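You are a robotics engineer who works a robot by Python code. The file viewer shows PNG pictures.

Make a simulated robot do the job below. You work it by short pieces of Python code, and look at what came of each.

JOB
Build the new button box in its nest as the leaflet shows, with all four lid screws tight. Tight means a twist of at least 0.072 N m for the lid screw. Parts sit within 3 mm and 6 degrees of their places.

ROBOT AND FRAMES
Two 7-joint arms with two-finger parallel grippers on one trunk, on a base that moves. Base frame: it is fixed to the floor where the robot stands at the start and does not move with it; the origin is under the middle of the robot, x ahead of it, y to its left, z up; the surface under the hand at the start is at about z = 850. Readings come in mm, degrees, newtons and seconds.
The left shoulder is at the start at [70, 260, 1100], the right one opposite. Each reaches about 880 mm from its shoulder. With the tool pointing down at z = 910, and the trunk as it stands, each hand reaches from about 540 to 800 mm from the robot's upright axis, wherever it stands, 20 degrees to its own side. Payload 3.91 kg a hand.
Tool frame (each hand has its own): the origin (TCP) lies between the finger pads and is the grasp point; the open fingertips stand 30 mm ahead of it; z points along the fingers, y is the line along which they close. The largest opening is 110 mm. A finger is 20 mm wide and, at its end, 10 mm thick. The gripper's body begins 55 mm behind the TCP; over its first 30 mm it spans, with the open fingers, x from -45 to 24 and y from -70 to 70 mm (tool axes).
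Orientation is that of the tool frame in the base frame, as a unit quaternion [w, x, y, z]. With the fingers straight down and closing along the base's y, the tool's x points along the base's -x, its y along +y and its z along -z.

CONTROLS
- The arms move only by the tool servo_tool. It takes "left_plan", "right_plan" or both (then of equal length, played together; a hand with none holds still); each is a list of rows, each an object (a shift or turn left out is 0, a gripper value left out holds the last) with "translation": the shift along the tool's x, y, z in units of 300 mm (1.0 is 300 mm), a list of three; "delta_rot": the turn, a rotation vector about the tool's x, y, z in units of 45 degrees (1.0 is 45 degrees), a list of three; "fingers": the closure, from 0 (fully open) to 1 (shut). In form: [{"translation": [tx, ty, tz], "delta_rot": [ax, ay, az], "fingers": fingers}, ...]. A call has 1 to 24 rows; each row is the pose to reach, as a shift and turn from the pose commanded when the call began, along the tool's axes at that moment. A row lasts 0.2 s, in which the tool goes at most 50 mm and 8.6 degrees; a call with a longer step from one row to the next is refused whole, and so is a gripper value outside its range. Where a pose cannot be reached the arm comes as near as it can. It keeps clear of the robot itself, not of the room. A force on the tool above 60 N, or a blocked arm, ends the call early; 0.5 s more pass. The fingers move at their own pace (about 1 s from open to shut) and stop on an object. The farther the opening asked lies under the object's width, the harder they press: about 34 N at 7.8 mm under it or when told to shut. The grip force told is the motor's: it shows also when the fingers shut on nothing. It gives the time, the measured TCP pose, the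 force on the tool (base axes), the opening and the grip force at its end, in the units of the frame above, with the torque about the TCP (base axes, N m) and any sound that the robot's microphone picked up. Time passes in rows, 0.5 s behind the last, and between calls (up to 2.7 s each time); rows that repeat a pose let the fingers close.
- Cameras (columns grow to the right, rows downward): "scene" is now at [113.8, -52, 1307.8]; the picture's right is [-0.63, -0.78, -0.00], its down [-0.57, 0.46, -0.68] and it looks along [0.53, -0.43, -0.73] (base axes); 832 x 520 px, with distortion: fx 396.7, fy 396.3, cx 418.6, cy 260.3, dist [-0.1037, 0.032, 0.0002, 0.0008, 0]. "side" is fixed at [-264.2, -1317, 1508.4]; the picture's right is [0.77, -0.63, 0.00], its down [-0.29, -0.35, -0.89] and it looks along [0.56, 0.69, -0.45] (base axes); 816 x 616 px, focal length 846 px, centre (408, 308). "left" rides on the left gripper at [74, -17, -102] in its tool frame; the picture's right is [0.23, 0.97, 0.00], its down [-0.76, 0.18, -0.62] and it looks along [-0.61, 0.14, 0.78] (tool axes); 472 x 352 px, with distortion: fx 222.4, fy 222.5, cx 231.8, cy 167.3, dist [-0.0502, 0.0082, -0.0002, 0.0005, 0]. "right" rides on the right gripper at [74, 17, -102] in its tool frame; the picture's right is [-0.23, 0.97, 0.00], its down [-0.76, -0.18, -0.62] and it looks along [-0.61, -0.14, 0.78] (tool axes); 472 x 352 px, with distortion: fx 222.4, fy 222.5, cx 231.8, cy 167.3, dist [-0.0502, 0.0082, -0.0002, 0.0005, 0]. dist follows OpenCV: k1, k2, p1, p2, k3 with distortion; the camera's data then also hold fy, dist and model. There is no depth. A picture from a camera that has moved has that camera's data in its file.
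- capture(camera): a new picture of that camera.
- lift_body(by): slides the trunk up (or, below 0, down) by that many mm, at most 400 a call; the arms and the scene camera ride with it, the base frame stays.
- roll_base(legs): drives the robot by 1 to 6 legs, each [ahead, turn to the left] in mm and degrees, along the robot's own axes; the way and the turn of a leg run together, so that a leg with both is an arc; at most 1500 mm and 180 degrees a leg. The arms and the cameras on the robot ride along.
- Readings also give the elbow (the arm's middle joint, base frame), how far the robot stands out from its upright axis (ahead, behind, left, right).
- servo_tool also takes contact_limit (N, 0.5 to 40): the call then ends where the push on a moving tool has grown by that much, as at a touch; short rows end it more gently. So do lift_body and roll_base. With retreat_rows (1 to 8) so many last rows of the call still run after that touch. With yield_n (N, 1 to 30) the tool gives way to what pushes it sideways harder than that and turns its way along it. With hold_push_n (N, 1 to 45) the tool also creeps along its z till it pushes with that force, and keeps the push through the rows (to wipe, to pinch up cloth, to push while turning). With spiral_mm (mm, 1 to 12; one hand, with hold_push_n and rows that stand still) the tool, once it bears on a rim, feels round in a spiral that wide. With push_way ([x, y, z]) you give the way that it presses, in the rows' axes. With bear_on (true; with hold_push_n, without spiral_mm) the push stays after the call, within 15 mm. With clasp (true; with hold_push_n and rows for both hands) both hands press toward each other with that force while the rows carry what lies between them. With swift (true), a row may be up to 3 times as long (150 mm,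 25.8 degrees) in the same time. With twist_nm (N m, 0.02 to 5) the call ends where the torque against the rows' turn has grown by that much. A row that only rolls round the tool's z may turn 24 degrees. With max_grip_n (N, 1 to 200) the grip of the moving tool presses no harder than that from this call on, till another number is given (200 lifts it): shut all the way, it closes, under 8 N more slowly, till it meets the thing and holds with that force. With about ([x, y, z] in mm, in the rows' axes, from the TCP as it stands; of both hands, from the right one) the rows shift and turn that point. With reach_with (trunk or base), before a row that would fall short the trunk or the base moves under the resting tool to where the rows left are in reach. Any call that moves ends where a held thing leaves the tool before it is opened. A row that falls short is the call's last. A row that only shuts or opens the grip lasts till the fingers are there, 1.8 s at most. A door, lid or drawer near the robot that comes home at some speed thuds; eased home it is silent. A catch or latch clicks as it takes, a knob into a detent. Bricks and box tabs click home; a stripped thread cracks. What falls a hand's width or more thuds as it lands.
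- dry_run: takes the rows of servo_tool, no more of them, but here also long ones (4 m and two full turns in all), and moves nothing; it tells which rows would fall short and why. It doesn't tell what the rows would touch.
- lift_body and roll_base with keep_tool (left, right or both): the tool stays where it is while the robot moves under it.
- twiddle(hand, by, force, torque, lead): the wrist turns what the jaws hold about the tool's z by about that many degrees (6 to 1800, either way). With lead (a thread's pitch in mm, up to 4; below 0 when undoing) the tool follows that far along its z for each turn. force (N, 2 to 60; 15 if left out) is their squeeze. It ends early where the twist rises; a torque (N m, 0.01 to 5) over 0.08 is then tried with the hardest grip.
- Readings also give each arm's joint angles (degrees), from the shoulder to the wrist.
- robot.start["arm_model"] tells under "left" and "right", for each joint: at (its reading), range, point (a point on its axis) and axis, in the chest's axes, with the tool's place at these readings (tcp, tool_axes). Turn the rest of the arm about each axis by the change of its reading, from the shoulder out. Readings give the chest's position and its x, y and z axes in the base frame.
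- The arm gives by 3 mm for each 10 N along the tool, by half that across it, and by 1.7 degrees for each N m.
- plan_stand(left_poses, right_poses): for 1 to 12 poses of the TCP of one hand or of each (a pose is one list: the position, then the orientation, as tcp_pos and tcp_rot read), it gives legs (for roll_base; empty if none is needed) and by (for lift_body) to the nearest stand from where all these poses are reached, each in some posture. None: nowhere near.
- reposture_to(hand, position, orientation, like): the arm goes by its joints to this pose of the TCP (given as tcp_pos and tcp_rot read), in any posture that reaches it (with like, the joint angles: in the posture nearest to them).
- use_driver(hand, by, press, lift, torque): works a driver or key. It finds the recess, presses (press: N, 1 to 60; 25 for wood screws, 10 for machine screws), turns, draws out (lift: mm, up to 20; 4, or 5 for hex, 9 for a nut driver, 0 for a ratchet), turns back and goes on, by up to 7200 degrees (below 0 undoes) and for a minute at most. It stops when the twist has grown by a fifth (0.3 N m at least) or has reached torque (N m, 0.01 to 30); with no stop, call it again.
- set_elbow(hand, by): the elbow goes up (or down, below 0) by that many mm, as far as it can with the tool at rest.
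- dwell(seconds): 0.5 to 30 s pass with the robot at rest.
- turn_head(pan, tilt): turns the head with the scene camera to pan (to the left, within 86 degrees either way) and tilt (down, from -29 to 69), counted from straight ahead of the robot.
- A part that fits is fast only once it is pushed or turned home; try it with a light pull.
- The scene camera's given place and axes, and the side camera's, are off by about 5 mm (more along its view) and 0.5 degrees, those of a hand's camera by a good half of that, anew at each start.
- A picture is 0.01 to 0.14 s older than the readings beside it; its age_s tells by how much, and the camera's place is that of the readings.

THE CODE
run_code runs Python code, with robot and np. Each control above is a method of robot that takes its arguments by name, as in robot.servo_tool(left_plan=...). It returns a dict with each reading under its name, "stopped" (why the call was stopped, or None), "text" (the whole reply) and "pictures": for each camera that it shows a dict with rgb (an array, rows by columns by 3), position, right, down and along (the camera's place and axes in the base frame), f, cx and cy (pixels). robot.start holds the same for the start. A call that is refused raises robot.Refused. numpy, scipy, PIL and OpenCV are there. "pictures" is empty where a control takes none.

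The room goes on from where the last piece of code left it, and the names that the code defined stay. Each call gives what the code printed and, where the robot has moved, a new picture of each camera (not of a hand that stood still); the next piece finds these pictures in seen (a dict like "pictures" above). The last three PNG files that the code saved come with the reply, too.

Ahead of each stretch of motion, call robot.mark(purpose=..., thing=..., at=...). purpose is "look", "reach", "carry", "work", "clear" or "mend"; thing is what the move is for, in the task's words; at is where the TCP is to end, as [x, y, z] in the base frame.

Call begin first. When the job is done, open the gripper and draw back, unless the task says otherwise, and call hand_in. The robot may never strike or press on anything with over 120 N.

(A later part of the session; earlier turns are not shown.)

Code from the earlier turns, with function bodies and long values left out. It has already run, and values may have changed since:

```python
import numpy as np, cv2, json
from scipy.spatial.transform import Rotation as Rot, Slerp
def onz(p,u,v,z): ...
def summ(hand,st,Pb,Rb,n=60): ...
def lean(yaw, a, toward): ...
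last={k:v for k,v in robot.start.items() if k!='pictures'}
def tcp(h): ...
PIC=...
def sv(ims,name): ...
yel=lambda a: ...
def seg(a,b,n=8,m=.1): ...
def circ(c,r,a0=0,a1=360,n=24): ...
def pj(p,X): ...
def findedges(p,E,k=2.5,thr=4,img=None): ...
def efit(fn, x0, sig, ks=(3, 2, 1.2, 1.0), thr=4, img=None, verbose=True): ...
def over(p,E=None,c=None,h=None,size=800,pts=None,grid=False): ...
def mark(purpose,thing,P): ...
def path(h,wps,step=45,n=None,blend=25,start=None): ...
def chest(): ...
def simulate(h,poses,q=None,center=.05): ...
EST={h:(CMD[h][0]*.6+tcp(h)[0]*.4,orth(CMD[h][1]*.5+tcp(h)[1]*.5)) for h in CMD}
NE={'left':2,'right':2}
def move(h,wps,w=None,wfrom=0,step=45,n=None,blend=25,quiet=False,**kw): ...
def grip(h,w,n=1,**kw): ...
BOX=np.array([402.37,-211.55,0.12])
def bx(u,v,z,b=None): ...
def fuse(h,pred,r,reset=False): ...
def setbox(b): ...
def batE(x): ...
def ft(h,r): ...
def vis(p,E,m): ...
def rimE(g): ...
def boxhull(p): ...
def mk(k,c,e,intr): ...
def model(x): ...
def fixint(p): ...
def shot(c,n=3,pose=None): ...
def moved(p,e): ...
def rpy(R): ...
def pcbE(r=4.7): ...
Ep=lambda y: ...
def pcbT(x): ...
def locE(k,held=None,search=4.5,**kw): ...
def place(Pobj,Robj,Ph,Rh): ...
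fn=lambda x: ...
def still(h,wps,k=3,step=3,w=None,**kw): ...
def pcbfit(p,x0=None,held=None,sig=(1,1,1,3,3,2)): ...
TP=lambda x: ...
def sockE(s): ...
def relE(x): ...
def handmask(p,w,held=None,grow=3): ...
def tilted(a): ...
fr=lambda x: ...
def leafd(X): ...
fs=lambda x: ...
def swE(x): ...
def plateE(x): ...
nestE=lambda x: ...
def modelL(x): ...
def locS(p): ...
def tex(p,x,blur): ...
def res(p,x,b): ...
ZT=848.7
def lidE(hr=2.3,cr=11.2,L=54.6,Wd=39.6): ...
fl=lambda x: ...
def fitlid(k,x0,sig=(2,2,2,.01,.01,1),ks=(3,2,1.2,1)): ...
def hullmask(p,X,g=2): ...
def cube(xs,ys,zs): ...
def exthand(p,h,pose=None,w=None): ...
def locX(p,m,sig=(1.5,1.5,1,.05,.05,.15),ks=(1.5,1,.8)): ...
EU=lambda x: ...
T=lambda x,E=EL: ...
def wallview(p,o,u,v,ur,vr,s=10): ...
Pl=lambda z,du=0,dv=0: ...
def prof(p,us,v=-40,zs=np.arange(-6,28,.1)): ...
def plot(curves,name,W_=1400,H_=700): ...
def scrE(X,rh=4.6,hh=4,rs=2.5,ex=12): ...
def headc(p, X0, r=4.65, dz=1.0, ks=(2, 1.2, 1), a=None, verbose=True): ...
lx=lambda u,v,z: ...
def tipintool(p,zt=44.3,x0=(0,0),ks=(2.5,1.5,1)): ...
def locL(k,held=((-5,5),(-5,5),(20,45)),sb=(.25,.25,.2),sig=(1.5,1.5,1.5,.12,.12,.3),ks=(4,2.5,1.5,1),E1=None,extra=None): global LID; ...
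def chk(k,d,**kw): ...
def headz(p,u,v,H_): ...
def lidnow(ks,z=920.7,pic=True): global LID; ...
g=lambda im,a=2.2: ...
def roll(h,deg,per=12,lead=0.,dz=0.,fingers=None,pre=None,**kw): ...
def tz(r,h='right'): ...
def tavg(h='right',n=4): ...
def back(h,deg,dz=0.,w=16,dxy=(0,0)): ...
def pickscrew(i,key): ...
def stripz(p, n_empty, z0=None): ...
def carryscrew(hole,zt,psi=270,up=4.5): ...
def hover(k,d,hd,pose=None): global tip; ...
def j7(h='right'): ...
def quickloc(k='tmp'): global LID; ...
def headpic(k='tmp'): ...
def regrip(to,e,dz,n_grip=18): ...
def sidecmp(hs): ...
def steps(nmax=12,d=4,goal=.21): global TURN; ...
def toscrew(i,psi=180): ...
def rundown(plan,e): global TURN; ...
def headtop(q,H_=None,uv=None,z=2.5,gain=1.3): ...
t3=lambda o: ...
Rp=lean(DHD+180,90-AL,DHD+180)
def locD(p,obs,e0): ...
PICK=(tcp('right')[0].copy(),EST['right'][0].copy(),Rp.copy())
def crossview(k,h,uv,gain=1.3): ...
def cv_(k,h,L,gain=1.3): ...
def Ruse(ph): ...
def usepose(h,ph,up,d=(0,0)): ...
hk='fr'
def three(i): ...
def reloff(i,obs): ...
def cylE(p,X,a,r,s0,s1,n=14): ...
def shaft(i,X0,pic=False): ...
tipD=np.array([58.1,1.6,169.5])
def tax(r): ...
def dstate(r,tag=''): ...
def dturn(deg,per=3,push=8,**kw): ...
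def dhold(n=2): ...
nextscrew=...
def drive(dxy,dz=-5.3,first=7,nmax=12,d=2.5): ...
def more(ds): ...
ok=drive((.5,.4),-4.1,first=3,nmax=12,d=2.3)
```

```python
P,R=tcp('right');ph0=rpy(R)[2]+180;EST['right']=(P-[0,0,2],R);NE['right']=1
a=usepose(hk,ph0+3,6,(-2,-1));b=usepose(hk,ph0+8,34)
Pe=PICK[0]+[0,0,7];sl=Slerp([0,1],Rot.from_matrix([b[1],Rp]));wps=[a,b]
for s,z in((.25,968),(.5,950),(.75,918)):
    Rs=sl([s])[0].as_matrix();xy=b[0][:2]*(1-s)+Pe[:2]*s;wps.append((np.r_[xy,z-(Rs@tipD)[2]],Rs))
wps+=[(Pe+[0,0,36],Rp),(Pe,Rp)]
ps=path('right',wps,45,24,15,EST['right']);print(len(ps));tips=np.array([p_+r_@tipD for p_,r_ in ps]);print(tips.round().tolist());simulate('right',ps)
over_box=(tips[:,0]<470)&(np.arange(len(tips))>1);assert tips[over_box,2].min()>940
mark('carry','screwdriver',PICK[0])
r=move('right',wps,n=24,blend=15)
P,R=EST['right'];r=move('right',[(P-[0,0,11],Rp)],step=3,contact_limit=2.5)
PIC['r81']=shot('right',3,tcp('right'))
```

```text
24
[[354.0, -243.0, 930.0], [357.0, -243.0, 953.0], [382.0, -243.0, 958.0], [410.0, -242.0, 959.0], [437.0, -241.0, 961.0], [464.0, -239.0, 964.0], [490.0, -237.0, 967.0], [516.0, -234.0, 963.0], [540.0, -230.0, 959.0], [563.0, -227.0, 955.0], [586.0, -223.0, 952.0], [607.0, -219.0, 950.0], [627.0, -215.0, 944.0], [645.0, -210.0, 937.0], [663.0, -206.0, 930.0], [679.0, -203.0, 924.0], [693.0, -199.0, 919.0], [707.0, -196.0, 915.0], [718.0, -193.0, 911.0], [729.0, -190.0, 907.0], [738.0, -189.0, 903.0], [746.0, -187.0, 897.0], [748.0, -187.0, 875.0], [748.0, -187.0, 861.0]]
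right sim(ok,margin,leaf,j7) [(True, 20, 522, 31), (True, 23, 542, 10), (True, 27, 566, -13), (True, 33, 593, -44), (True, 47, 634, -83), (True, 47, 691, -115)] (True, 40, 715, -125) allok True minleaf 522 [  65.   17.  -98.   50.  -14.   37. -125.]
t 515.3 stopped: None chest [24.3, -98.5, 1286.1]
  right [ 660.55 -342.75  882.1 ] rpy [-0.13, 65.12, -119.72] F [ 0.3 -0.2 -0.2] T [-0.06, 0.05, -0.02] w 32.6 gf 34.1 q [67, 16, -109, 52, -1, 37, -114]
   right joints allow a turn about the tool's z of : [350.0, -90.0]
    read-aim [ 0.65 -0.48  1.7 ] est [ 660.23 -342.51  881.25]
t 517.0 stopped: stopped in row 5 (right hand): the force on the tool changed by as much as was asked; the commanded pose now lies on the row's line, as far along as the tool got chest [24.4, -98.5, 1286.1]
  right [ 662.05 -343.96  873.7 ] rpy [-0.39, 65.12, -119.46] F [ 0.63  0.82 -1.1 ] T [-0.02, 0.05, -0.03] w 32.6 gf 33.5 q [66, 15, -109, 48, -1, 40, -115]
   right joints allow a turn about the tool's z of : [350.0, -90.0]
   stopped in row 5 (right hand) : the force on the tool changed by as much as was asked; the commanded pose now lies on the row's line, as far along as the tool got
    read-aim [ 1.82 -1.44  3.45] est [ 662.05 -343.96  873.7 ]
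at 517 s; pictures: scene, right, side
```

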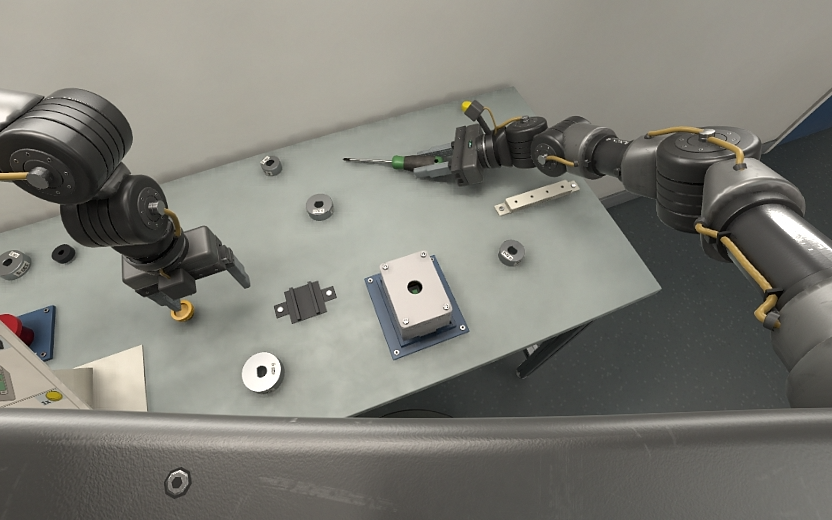

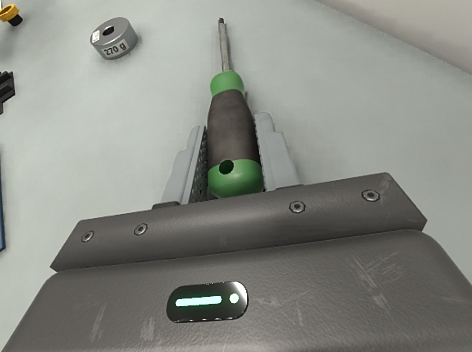

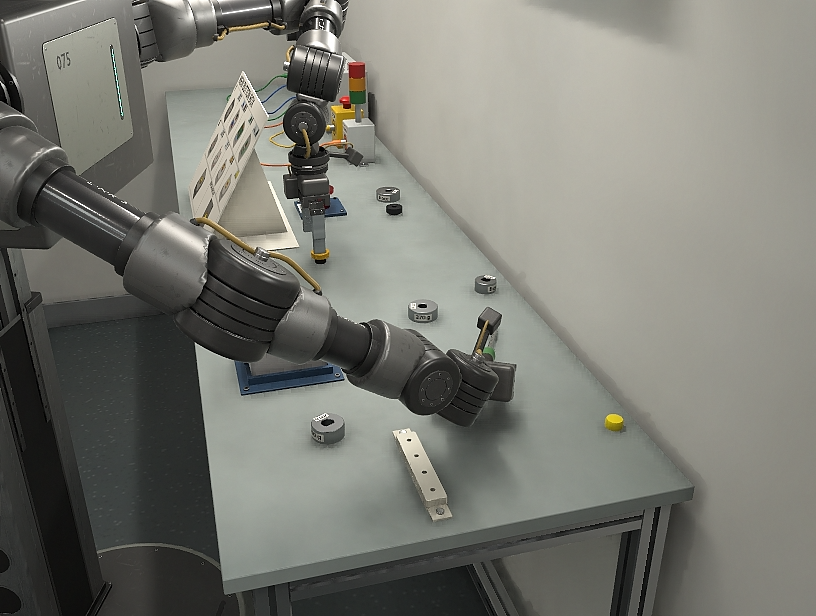

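```python
mark('clear','screwdriver',EST['right'][0]+[0,0,50])
r=grip('right',46)
PIC['l35']=p=shot('left',6,tcp('left'));PIC['D81']=dict(PIC['D10']);PIC['D81']['rgb']=shot('side',6)['rgb']
cp=np.array([798.6,-487.5,856])
sv([over(PIC['S80'],None,pj(PIC['S80'],cp[None])[0],12,400,grid=True),over(PIC['S71'],None,pj(PIC['S71'],cp[None])[0],12,400,grid=True),over(PIC['S30'],None,pj(PIC['S30'],cp[None])[0],12,400,grid=True),over(PIC['D81'],None,pj(PIC['D81'],cp[None])[0],14,400,grid=True)],'a.png')
bz=np.array([524,160,862.])
sv([over(PIC[k],None,pj(PIC[k],bz[None])[0],h_,400,grid=True) for k,h_ in(('l35',34),('l12',34),('D2',15),('r68',16))],'b.png')
o,_=chest()
for hd_,cz in((-21.2,1286),(-21.2,1200),(-21.2,1140),(-10,1286),(-10,1200),(0,1286),(0,1220)):
    s=''
    for th in(15,22,30,38,45,55):
        R=lean(180,th,180);s+=f'{th}:'+summ('right',(o[0],o[1],hd_,cz),cp-R@[0,0,24],R,30)
    print(hd_,cz,s)
```

```text
t 517.8 stopped: None chest [24.4, -98.4, 1286.1]
  right [ 660.43 -342.48  873.7 ] rpy [-0.39, 65.12, -119.46] F [ 0.08 -0.95 -0.6 ] T [0.0, -0.01, -0.01] w 45.5 gf 0.0 q [66, 15, -109, 48, -1, 39, -115]
   left_mean force : [-0.09, 0.02, -0.13]
   right_mean force : [0.1, 0.08, -0.5]
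   right joints allow a turn about the tool's z of : [350.0, -90.0]
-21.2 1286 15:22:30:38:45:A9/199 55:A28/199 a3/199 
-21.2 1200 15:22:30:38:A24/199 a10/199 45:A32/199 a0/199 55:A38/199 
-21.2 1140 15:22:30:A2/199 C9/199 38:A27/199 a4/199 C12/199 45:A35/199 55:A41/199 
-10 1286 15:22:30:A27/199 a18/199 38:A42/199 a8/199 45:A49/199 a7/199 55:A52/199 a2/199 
-10 1200 15:C19/199 22:A19/199 a14/199 C28/199 30:A37/199 a12/199 C32/199 38:A45/199 a6/199 C21/199 45:A52/199 a5/199 C18/199 55:A57/199 a4/199 
0 1286 15:A18/199 a6/199 C33/199 22:A30/199 a24/199 C41/199 30:A44/199 a17/199 C21/199 38:A53/199 a14/199 C23/199 45:A61/199 a8/199 55:A67/199 a11/199 
0 1220 15:A26/199 a24/199 C34/199 22:A18/199 a21/199 C34/199 30:A39/199 a15/199 C29/199 38:A47/199 a17/199 C24/199 45:A55/199 a11/199 C22/199 55:A64/199 a10/199
at 518 s; pictures: scene, right, side, a.png, b.png
```

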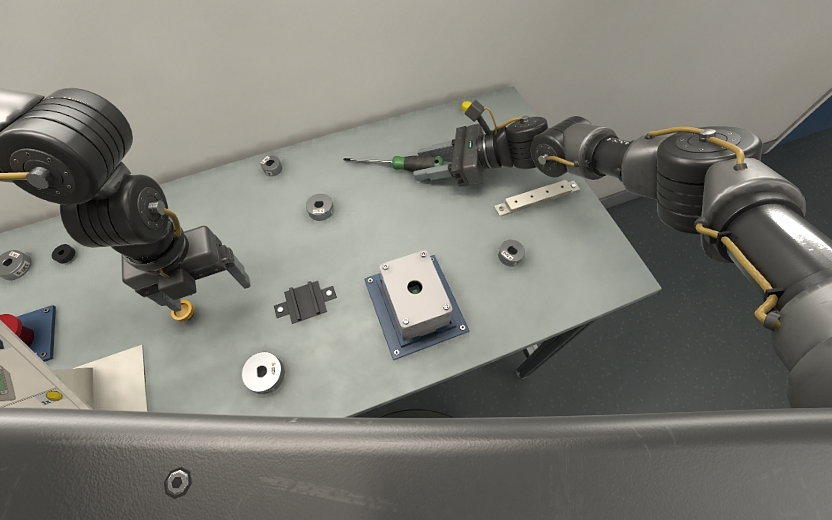

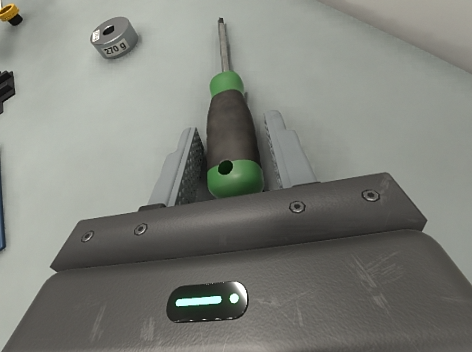

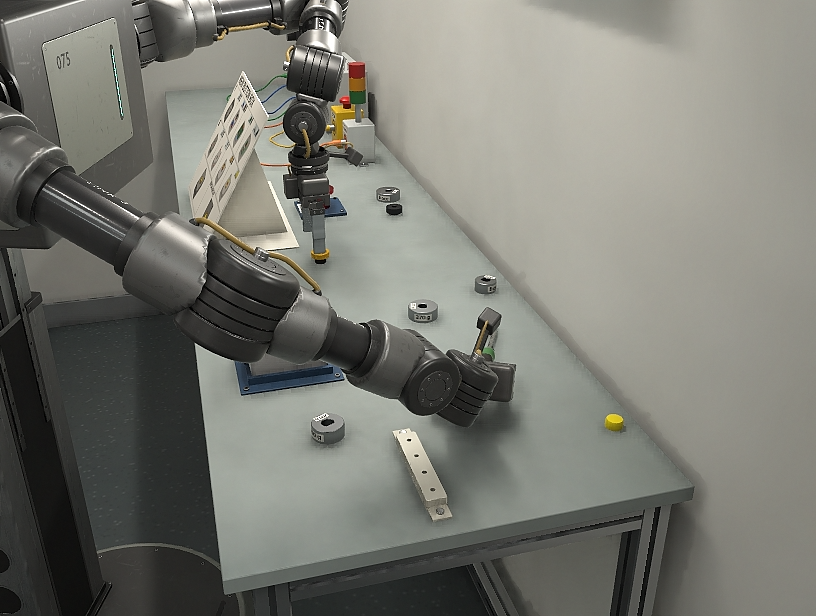

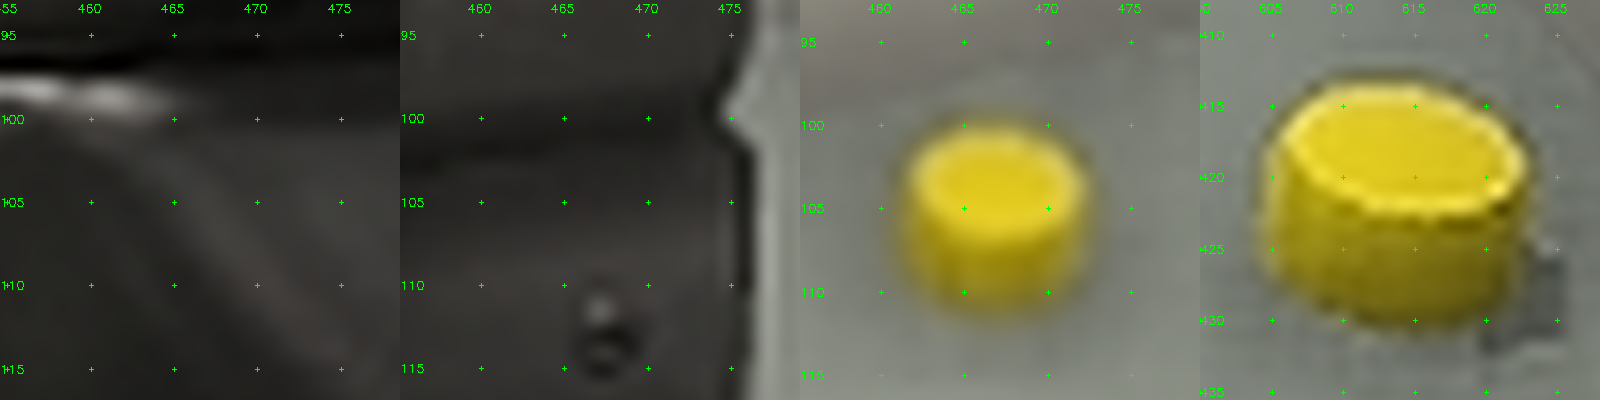

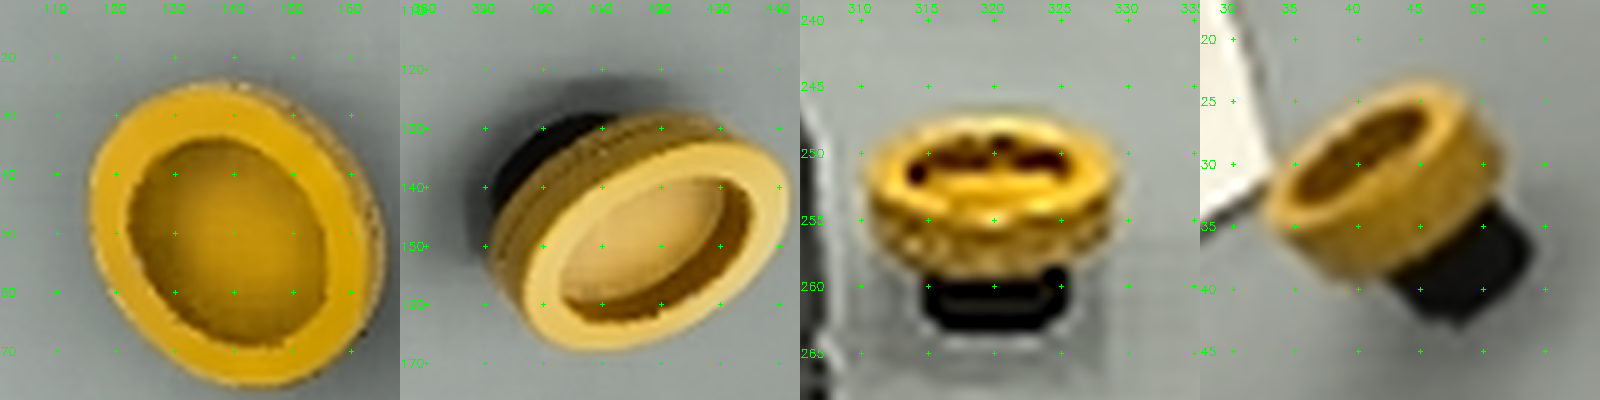

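```python
import inspect
for k,c in (('S90','scene'),('D90','side'),('l90','left'),('r90','right')): PIC[k]=shot(c,4)
sv([PIC['S90']['rgb']],'a.png');sv([PIC['D90']['rgb']],'b.png');sv([cv2.resize(np.asarray(PIC[k]['rgb']),None,fx=1.9,fy=1.9,interpolation=cv2.INTER_CUBIC) for k in ('l90','r90')],'c.png')
print([ (k) for k in PIC])
print({k:v for k,v in last.items() if k!='text'})
```

```text
['S0', 'L1', 'S2', 'D', 'l0', 'r0', 'l1', 'r1', 'r2', 'l2', 'r3', 'r4', 'r5', 'r6', 'r7', 'D2', 'S3', 'r8', 'r9', 'r10', 'r11', 'r12', 'r13', 'r14', 'r15', 'S4', 'D3', 'r16', 'r17', 'r18', 'r19', 'r20', 'r21', 'r22', 'r23', 'l3', 'l4', 'l5', 'l6', 'l7', 'l8', 'l9', 'l10', 'l11', 'l12', 'l13', 'l14', 'l15', 'l16', 'l17', 'l18', 'l19', 'l20', 'l21', 'l22', 'l23', 'l24', 'l25', 'l26', 'l27', 'S5', 'D5', 'S20', 'D20', 'l28', 'l29', 'l30', 'l31', 'D6', 'S6', 'r24', 'S7', 'D7', 'S8', 'D8', 'S9', 'D9', 'l32', 'l33', 'S10', 'D10', 'r25', 'l34', 'r26', 'D11', 'r27', 'r28', 'D12', 'S12', 'r29', 'D13', 'r30', 'D14', 'S15', 'D15', 'r31', 'D16', 'r32', 'D17', 'S17', 'r33', 'D18', 'S18', 'r34', 'D19', 'r35', 'S21', 'D21', 'r36', 'r37', 'r38', 'S22', 'D22', 'r39', 'r40', 'r41', 'r42', 'r43', 'r44', 'S23', 'D23', 'r45', 'r46', 'D24', 'r47', 'D25', 'r48', 'D26', 'Stmp', 'Dtmp', 'tmp', 'r50', 'r51', 'r52', 'r53', 'r54', 'r55', 'r56', 'r57', 'D27', 'r58', 'D28', 'r59', 'D29', 'r60', 'r61', 'r62', 'S30', 'D30', 'r63', 'r64', 'D31', 'r65', 'D32', 'S33', 'D33', 'r66', 'r67', 'r68', 'S34', 'D34', 'r69', 'S35', 'r70', 'r71', 'D71', 'S71', 'r72', 'D72', 'S72', 'r73', 'D73', 'S73', 'r74', 'D74', 'S74', 'r75', 'D75', 'S75', 'r76', 'D76', 'S76', 'r77', 'D77', 'S77', 'r78', 'D78', 'S78', 'r79', 'D79', 'S79', 'r80', 'D80', 'S80', 'r81', 'l35', 'D81', 'S90', 'D90', 'l90', 'r90']
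{'stopped': None, 't': 517.8, 'left_tcp_pos': [490.0, -125.4, 953.4], 'left_tcp_rot': [0.002, 0.979, -0.202, 0.003], 'left_contact_force': [0.1, 0.3, 0.1], 'left_torque': [0.0, -0.01, 0.01], 'left_gripper_width': 96.2, 'left_finger_force': 0.1, 'left_joint angles': [96.8, 48.6, -119.0, 137.7, -70.1, -14.6, 16.6], 'left_elbow': [637.5, 37.7, 1304.8], 'right_tcp_pos': [470.1, -576.6, 873.7], 'right_tcp_rot': [-0.174, 0.798, 0.27, 0.509], 'right_contact_force': [-0.3, -0.9, -0.6], 'right_torque': [0.0, -0.01, -0.01], 'right_gripper_width': 45.5, 'right_finger_force': 0.0, 'right_joint angles': [66.3, 15.3, -108.9, 48.4, -0.9, 39.4, -114.7], 'right_elbow': [82.5, -620.2, 1125.5], 'trunk travel left (down, up)': [-797.0, 143.0], 'robot x, y, heading': [20.8, -99.0, -44.6], 'stands out': [704.0, 284.0, 604.0, 411.0], 'chest position': [24.4, -98.4, 1286.1], 'chest axes': [[0.7128, -0.7014, -0.0003], [0.7014, 0.7128, -0.0002], [0.0003, -0.0001, 1.0]], 'head pan, tilt': [0.1, 61.9], 'arm_model': {'left': {'at': [142.44, -3.34, -85.03, 103.13, -74.2, 50.55, -153.56], 'range': [[-66.0, 170.0], [-23.0, 147.0], [-147.0, 147.0], [2.0, 144.0], [-84.0, 84.0], [-115.0, 115.0], [-172.0, 172.0]], 'point': [[69.9, 188.0, 0.0], [69.9, 260.4, 0.0], [139.0, 253.8, 89.9], [296.9, 207.6, 299.7], [258.9, -22.9, 283.6], [312.6, -49.5, 234.3], [312.6, -49.5, 179.3]], 'axis': [[0.0, -1.0, 0.0002], [-0.7928, 0.0001, 0.6095], [-0.6085, 0.058, -0.7915], [0.7867, -0.0867, -0.6112], [-0.5689, 0.2824, -0.7724], [0.4447, 0.8957, -0.0001], [-0.0002, 0.0002, 1.0]], 'slides': [False, False, False, False, False, False, False], 'tcp': [312.6, -49.5, 44.3], 'tool_axes': [[-1.0, -0.0006, -0.0002], [-0.0006, 1.0, -0.0002], [0.0002, -0.0002, -1.0]]}, 'right': {'at': [-0.36, 146.68, 1.89, 96.1, -82.02, 56.32, 101.58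], 'range': [[-66.0, 170.0], [-23.0, 147.0], [-147.0, 147.0], [2.0, 144.0], [-84.0, 84.0], [-115.0, 115.0], [-172.0, 172.0]], 'point': [[69.9, -187.5, 0.1], [69.9, -259.9, 0.1], [70.5, -322.2, 95.0], [102.8, -466.9, 316.7], [336.8, -463.8, 324.7], [349.8, -527.0, 281.7], [349.8, -527.0, 226.7]], 'axis': [[0.0, -1.0, 0.0002], [-1.0, 0.0, 0.0061], [0.0051, -0.5492, 0.8357], [-0.0295, 0.8353, 0.5491], [0.1113, -0.5431, 0.8322], [0.9796, 0.2008, 0.0], [0.0001, -0.0002, -1.0]], 'slides': [False, False, False, False, False, False, False], 'tcp': [349.8, -527.0, 91.7], 'tool_axes': [[-1.0, -0.0001, -0.0001], [-0.0001, 1.0, -0.0002], [0.0001, -0.0002, -1.0]]}}, "right joints allow a turn about the tool's z of": [350.0, -90.0], 'left_mean force': [-0.09, 0.02, -0.13], 'right_mean force': [0.1, 0.08, -0.5], 'stopped in row 8 (right hand)': "the force on the tool changed by as much as was asked; the commanded pose now lies on the row's line, as far along as the tool got", 'stopped in row 9 (right hand)': 'the torque grew by the amount asked; the commanded pose is now the measured one', 'stopped in row 7 (right hand)': "the force on the tool changed by as much as was asked; the commanded pose now lies on the row's line, as far along as the tool got", "left joints allow a turn about the tool's z of": [190.0, -150.0], 'stopped in row 6 (left hand)': "the force on the tool changed by as much as was asked; the commanded pose now lies on the row's line, as far along as the tool got", 'stopped in row 2 (left hand)': "the force on the tool changed by as much as was asked; the commanded pose now lies on the row's line, as far along as the tool got", 'stopped in row 5 (left hand)': "the force on the tool changed by as much as was asked; the commanded pose now lies on the row's line, as far along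 as the tool got", 'heard': 'snap', 'stopped in row 8 (left hand)': "the force on the tool changed by as much as was asked; the commanded pose now lies on the row's line, as far along as the tool got", 'fingers rolled': 720.0, 'strokes': 8, 'stopped in row 20 (right hand)': 'the torque grew by the amount asked; the commanded pose is now the measured one', 'stopped in row 4 (right hand)': 'the torque grew by the amount asked; the commanded pose is now the measured one', 'stopped in row 5 (right hand)': "the force on the tool changed by as much as was asked; the commanded pose now lies on the row's line, as far along as the tool got"}
at 518 s; pictures: a.png, b.png, c.png
```

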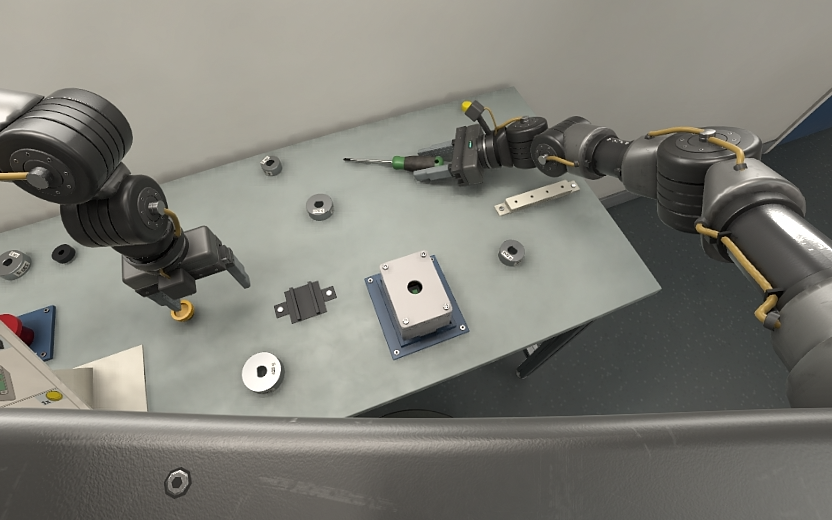

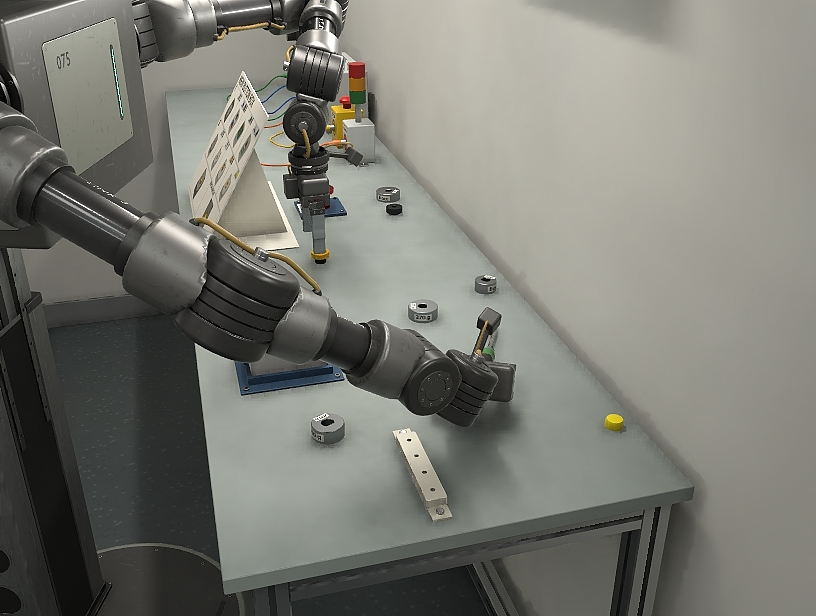

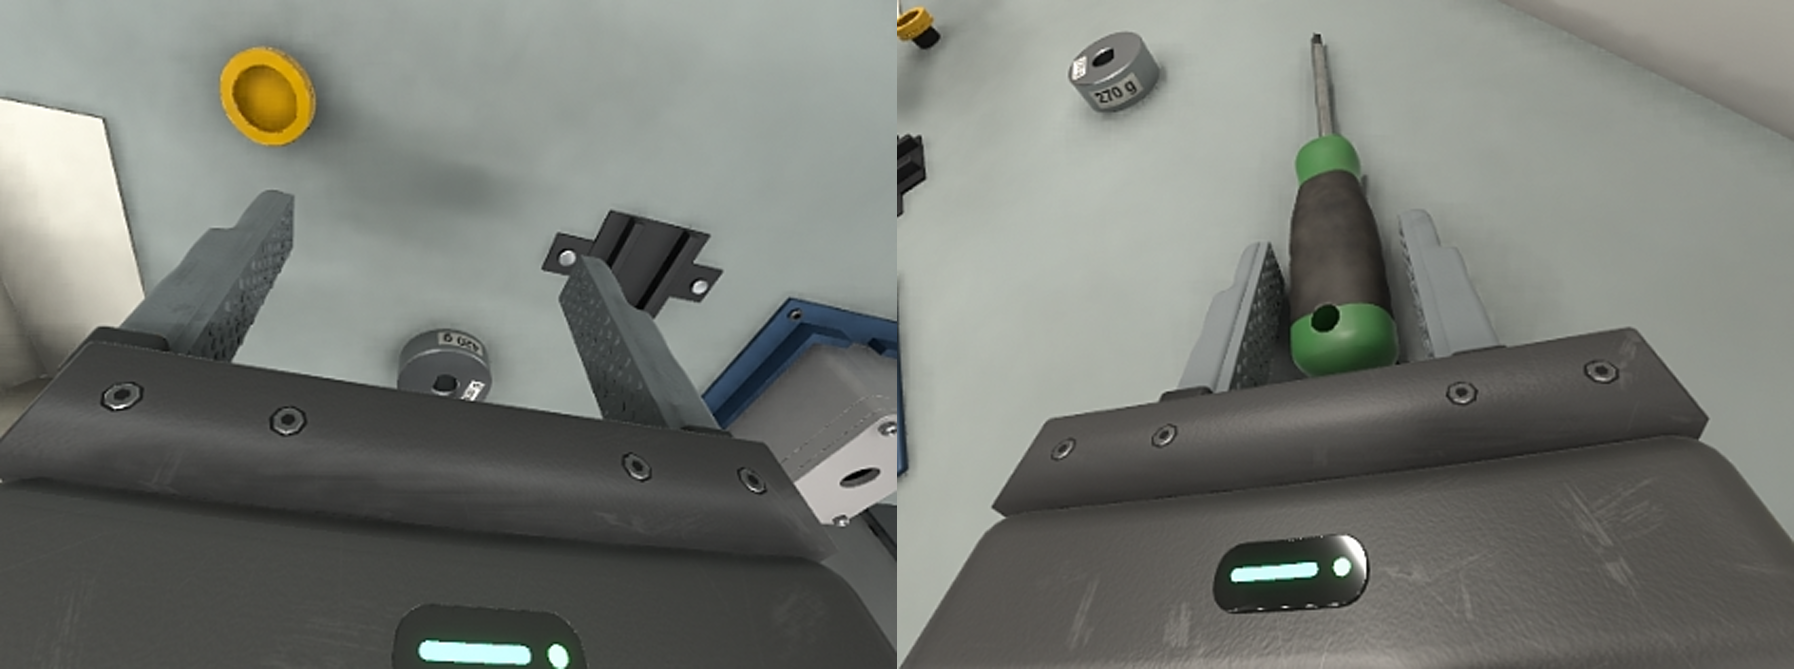

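```python
p=PIC['L1'];print(np.asarray(p['rgb']).shape)
sv([cv2.resize(np.asarray(p['rgb']),None,fx=2,fy=2,interpolation=cv2.INTER_CUBIC)],'a.png')
sv([over(PIC['l90'],None,(140,50),40,600,grid=True),over(PIC['D90'],None,(320,256),18,600,grid=True),over(PIC['r90'],None,(14,16),20,600,grid=True)],'b.png')
sv([over(PIC['D90'],None,(614,422),18,600,grid=True),over(PIC['S30'],None,(466,105),12,600,grid=True),over(PIC['S90'],None,(414,288),18,600,grid=True)],'c.png')
```

```text
(520, 832, 3)
at 518 s; pictures: a.png, b.png, c.png
```

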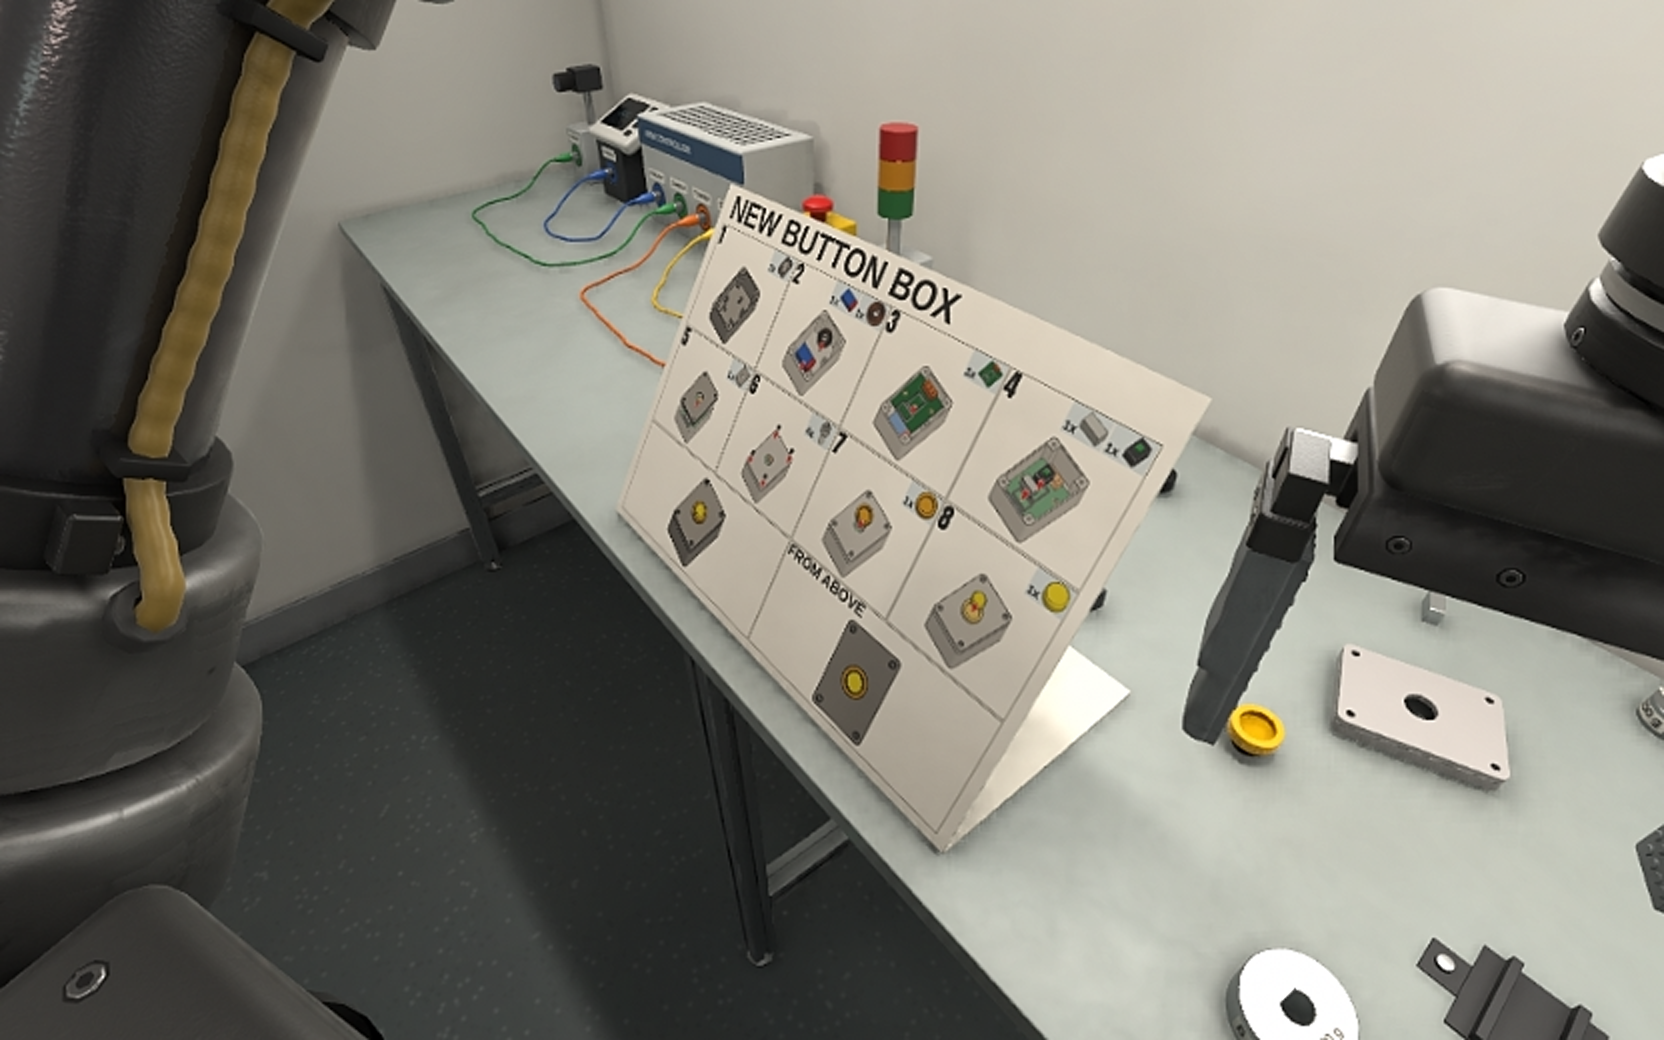

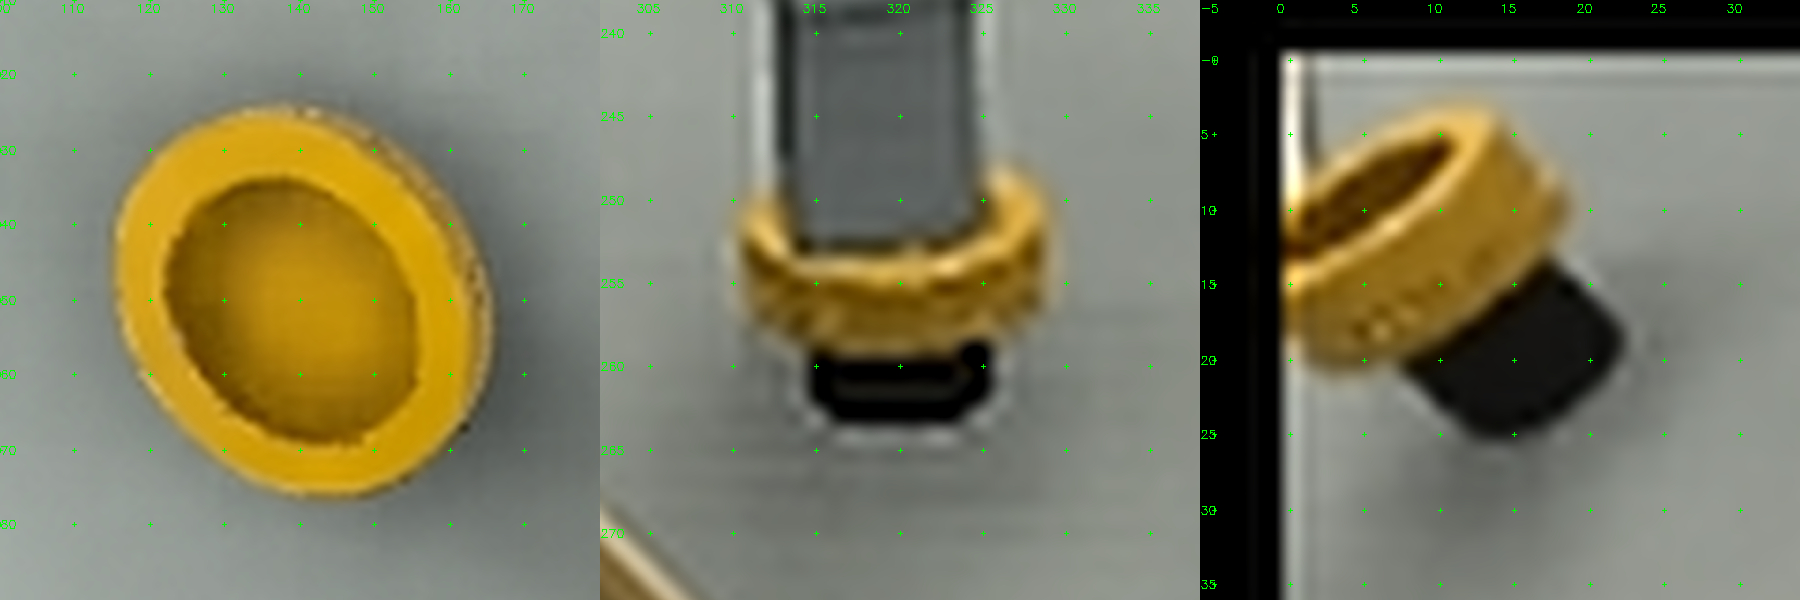

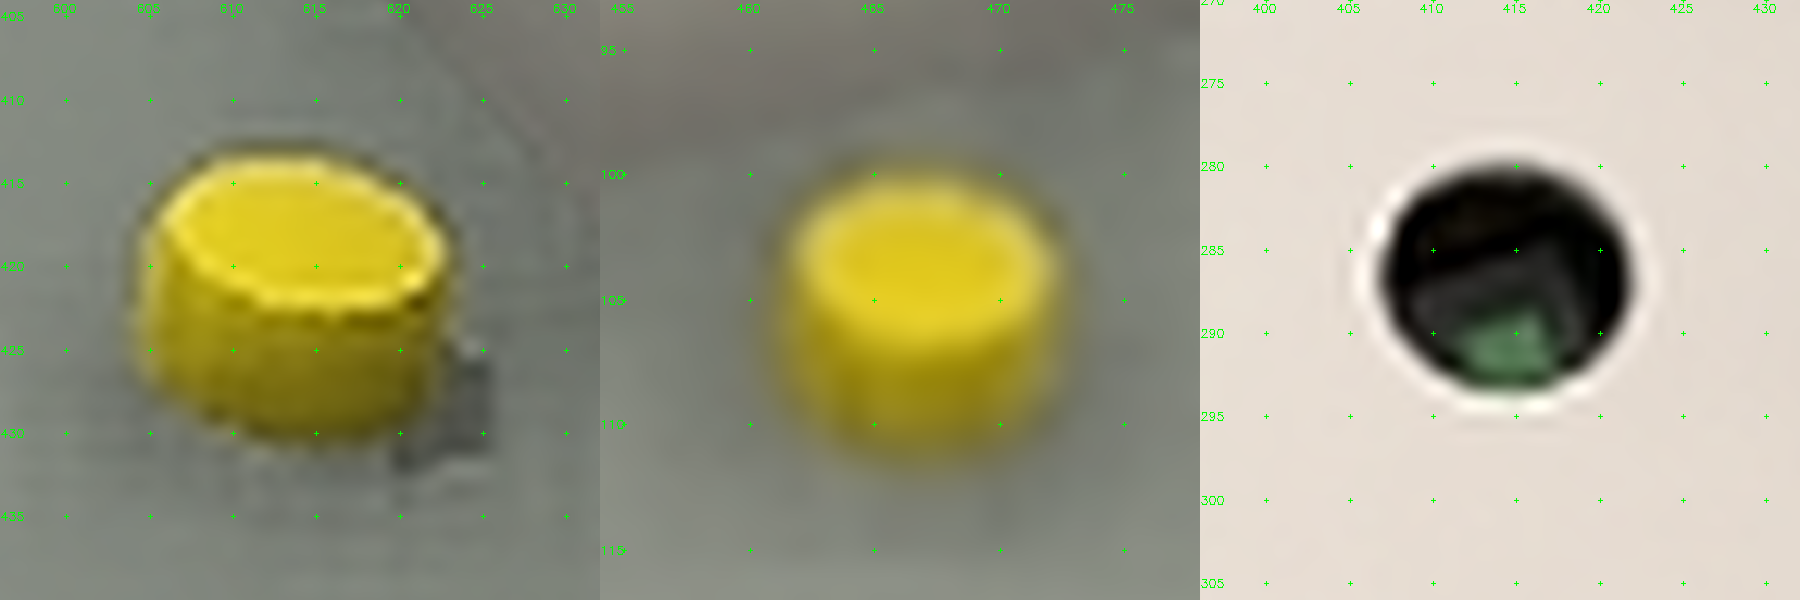

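```python
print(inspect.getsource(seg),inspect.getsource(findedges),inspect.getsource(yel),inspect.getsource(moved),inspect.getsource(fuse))
def cylE(p,c,r,z0,z1,top=True,bot=True,sides=True,a=75,n=16):
    d=p['position'][:2]-c[:2];az=np.degrees(np.arctan2(d[1],d[0]));al=np.degrees(np.arccos(min(r/np.linalg.norm(d),1)));E=[]
    if top is True: E.append(circ([c[0],c[1],z1],r,n=2*n))
    elif top=='far': E.append(circ([c[0],c[1],z1],r,az+al+10,az+360-al-10,n))
    if bot: E.append(circ([c[0],c[1],z0],r,az-min(a,al-8),az+min(a,al-8),n))
    if sides:
        for s in (-1,1):
            u=np.radians(az+s*al);q=np.array(c[:2])+r*np.array([np.cos(u),np.sin(u)])
            zz=np.linspace(z0+.25*(z1-z0),z1-.25*(z1-z0),4);E.append(np.c_[np.tile(q,(4,1)),zz,np.zeros((4,2)),np.ones(4)])
    return np.vstack(E)
q=dict(PIC['D10']);q['rgb']=PIC['D90']['rgb'];PIC['D90']=q
p=PIC['S90'];mh=exthand(p,'left')|exthand(p,'right');mb=hullmask(p,cube((-56,56),(-41,41),(854,921))+[BOX[0],BOX[1],0]);PIC['S90']=locX(p,mh|mb)
def bezE(p,c,zt=869,rf=18.3,hf=9,rs=11,rr=12.5):
    return np.vstack([cylE(p,c,rf,zt-hf,zt),circ([c[0],c[1],zt],rr),cylE(p,c,rs,ZT,zt-hf,top=False)])
c=np.array([524,160.])
ims=[]
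for k in ('l90','r90','S90','D90','D2','l12','L1','r68'):
    E=bezE(PIC[k],c);ims.append(over(PIC[k],E,size=450))
sv([np.concatenate([np.concatenate(ims[:4],1),np.concatenate(ims[4:],1)],0)],'a.png')
```

```text
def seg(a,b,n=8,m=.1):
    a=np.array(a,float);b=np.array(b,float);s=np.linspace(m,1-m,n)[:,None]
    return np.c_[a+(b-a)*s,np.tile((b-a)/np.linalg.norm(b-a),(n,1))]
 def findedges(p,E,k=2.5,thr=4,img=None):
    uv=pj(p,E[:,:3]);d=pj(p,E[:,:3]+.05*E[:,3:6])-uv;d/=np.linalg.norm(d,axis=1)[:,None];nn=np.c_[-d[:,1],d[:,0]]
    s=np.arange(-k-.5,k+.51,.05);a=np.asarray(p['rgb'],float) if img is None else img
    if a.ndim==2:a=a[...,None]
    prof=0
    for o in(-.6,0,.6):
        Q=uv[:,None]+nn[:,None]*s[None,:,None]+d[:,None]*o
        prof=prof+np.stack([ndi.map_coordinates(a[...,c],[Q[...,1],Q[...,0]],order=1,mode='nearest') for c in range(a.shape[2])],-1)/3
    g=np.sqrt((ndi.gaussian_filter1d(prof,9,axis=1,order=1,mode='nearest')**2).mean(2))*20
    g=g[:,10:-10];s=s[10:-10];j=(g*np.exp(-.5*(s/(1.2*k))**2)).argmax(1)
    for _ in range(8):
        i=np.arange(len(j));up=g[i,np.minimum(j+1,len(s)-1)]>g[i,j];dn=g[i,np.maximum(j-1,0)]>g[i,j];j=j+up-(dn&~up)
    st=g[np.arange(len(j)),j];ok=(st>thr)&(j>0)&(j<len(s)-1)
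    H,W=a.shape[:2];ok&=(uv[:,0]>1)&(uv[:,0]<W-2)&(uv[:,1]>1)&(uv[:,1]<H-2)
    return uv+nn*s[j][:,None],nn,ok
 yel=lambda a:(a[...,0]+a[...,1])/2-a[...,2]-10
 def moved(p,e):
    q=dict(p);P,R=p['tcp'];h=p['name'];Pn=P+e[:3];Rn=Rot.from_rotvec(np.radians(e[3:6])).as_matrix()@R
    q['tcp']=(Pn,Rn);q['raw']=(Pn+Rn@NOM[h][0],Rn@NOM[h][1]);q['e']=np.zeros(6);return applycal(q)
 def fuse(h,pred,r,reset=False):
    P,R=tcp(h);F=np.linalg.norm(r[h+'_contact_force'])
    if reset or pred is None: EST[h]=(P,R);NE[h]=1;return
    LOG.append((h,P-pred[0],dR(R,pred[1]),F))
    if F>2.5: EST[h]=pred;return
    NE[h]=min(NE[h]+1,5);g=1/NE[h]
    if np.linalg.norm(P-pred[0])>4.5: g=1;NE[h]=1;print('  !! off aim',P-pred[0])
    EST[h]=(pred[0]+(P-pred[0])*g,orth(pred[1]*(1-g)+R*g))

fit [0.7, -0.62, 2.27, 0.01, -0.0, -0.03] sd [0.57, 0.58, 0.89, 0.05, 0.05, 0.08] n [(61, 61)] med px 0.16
at 518 s; pictures: a.png
```

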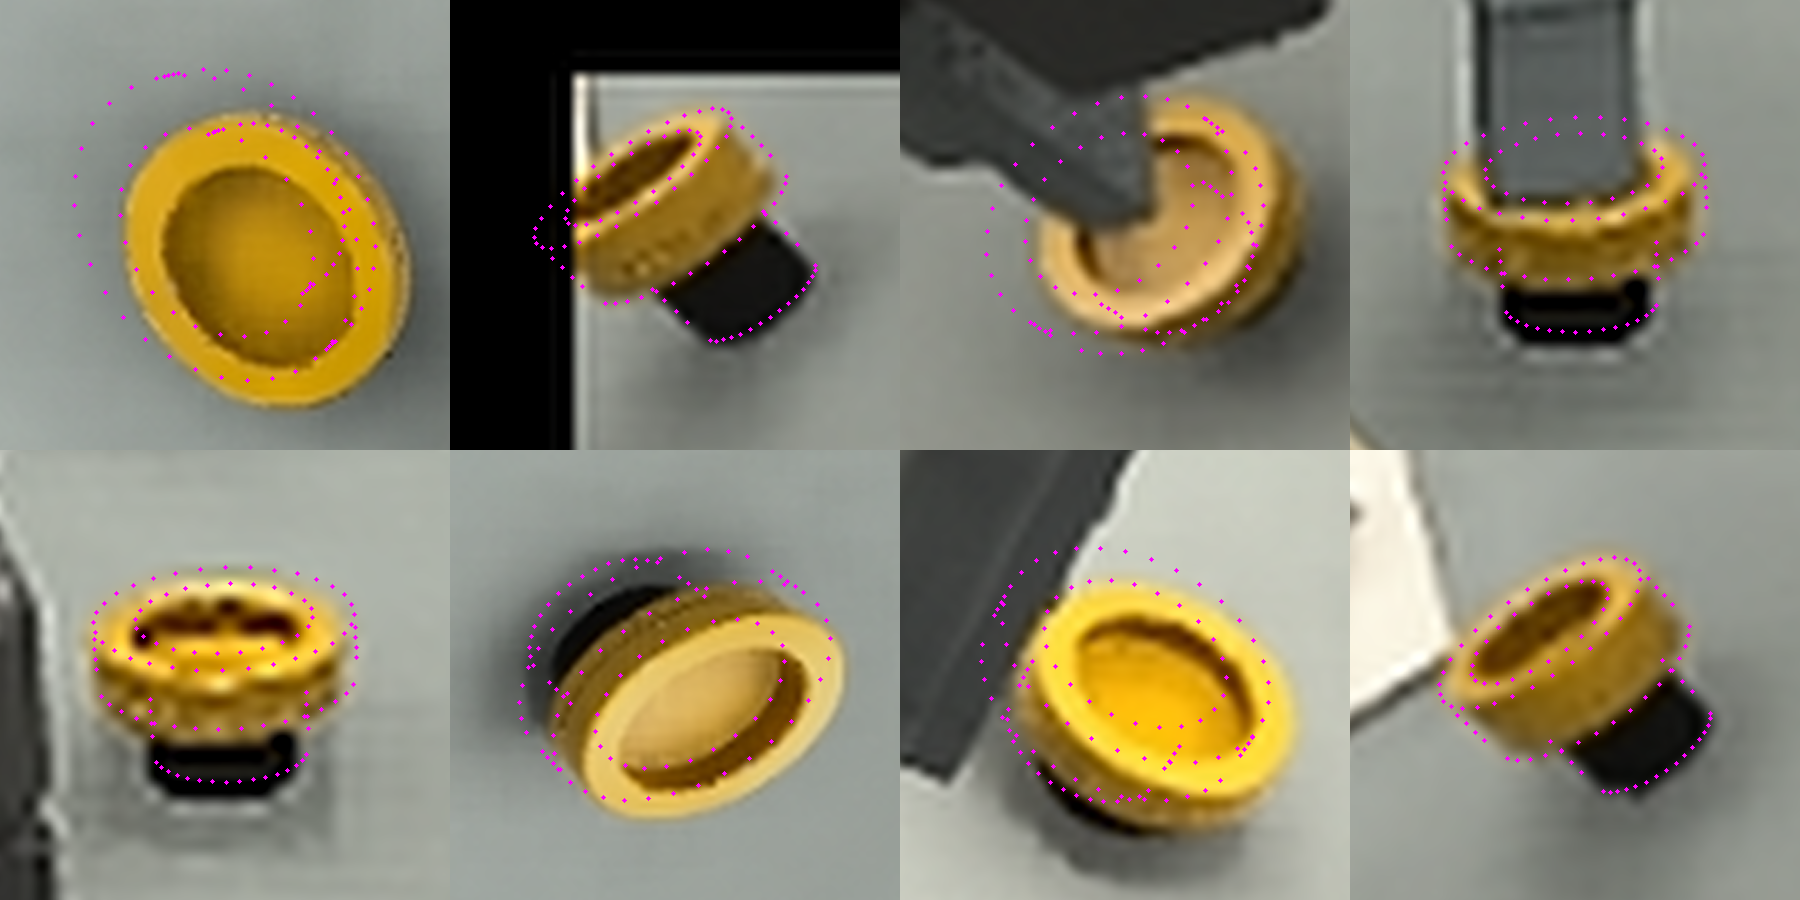

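```python
for k,(u,v) in (('l90',(138.8,51.3)),): print(onz(PIC[k],u,v,870))
KS=['l90','D2','l12','L1','r68']
def vismask(p,E,c,zt,rf,hf):
    # hide stem edges behind flange
    o=p['position'];X=E[:,:3];ok=np.ones(len(E),bool)
    for z in (zt-hf,zt):
        s=(z-X[:,2])/(o[2]-X[:,2]);Y=X+(o-X)*s[:,None];ok&=np.linalg.norm(Y[:,:2]-c,axis=1)>rf+.8
    return ok
def bezparts(p,c,zt,rf,hf,rs,rr):
    return [cylE(p,c,rf,zt-hf,zt,top='far'),circ([c[0],c[1],zt],rr),cylE(p,c,rs,ZT,zt-hf,top=False)]
x0=np.r_[870.5,18,10,11,12.3,np.tile([523.,152.5],len(KS))]
M={k:vismask(PIC[k],bezparts(PIC[k],x0[5:7],*x0[:5])[2],x0[5:7],*x0[:3]) for k in KS}
def fn(x):
    out=[]
    for i,k in enumerate(KS):
        a,b,c_=bezparts(PIC[k],x[5+2*i:7+2*i],*x[:5]);out.append((PIC[k],np.vstack([a,b,c_[M[k]]])))
    return out
x=efit(fn,x0,np.r_[2,1,1,1,1,np.full(2*len(KS),2.)],ks=(3,2,1.2,1))
ims=[over(p,E,size=360) for p,E in fn(x)];sv(ims,'a.png');xb=x
```

```text
[521.8  154.46 870.  ]
fit [869.85, 17.4, 8.92, 10.5, 12.4, 521.17, 154.13, 521.5, 152.95, 520.38, 155.03, 521.1, 154.25, 524.56, 157.52] sd [0.15, 0.04, 0.11, 0.14, 0.04, 0.06, 0.07, 0.15, 0.38, 0.1, 0.16, 0.16, 0.08, 0.15, 0.48] n [(64, 64), (76, 84), (77, 78), (75, 76), (80, 86)] med px 0.15
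at 518 s; pictures: a.png
```

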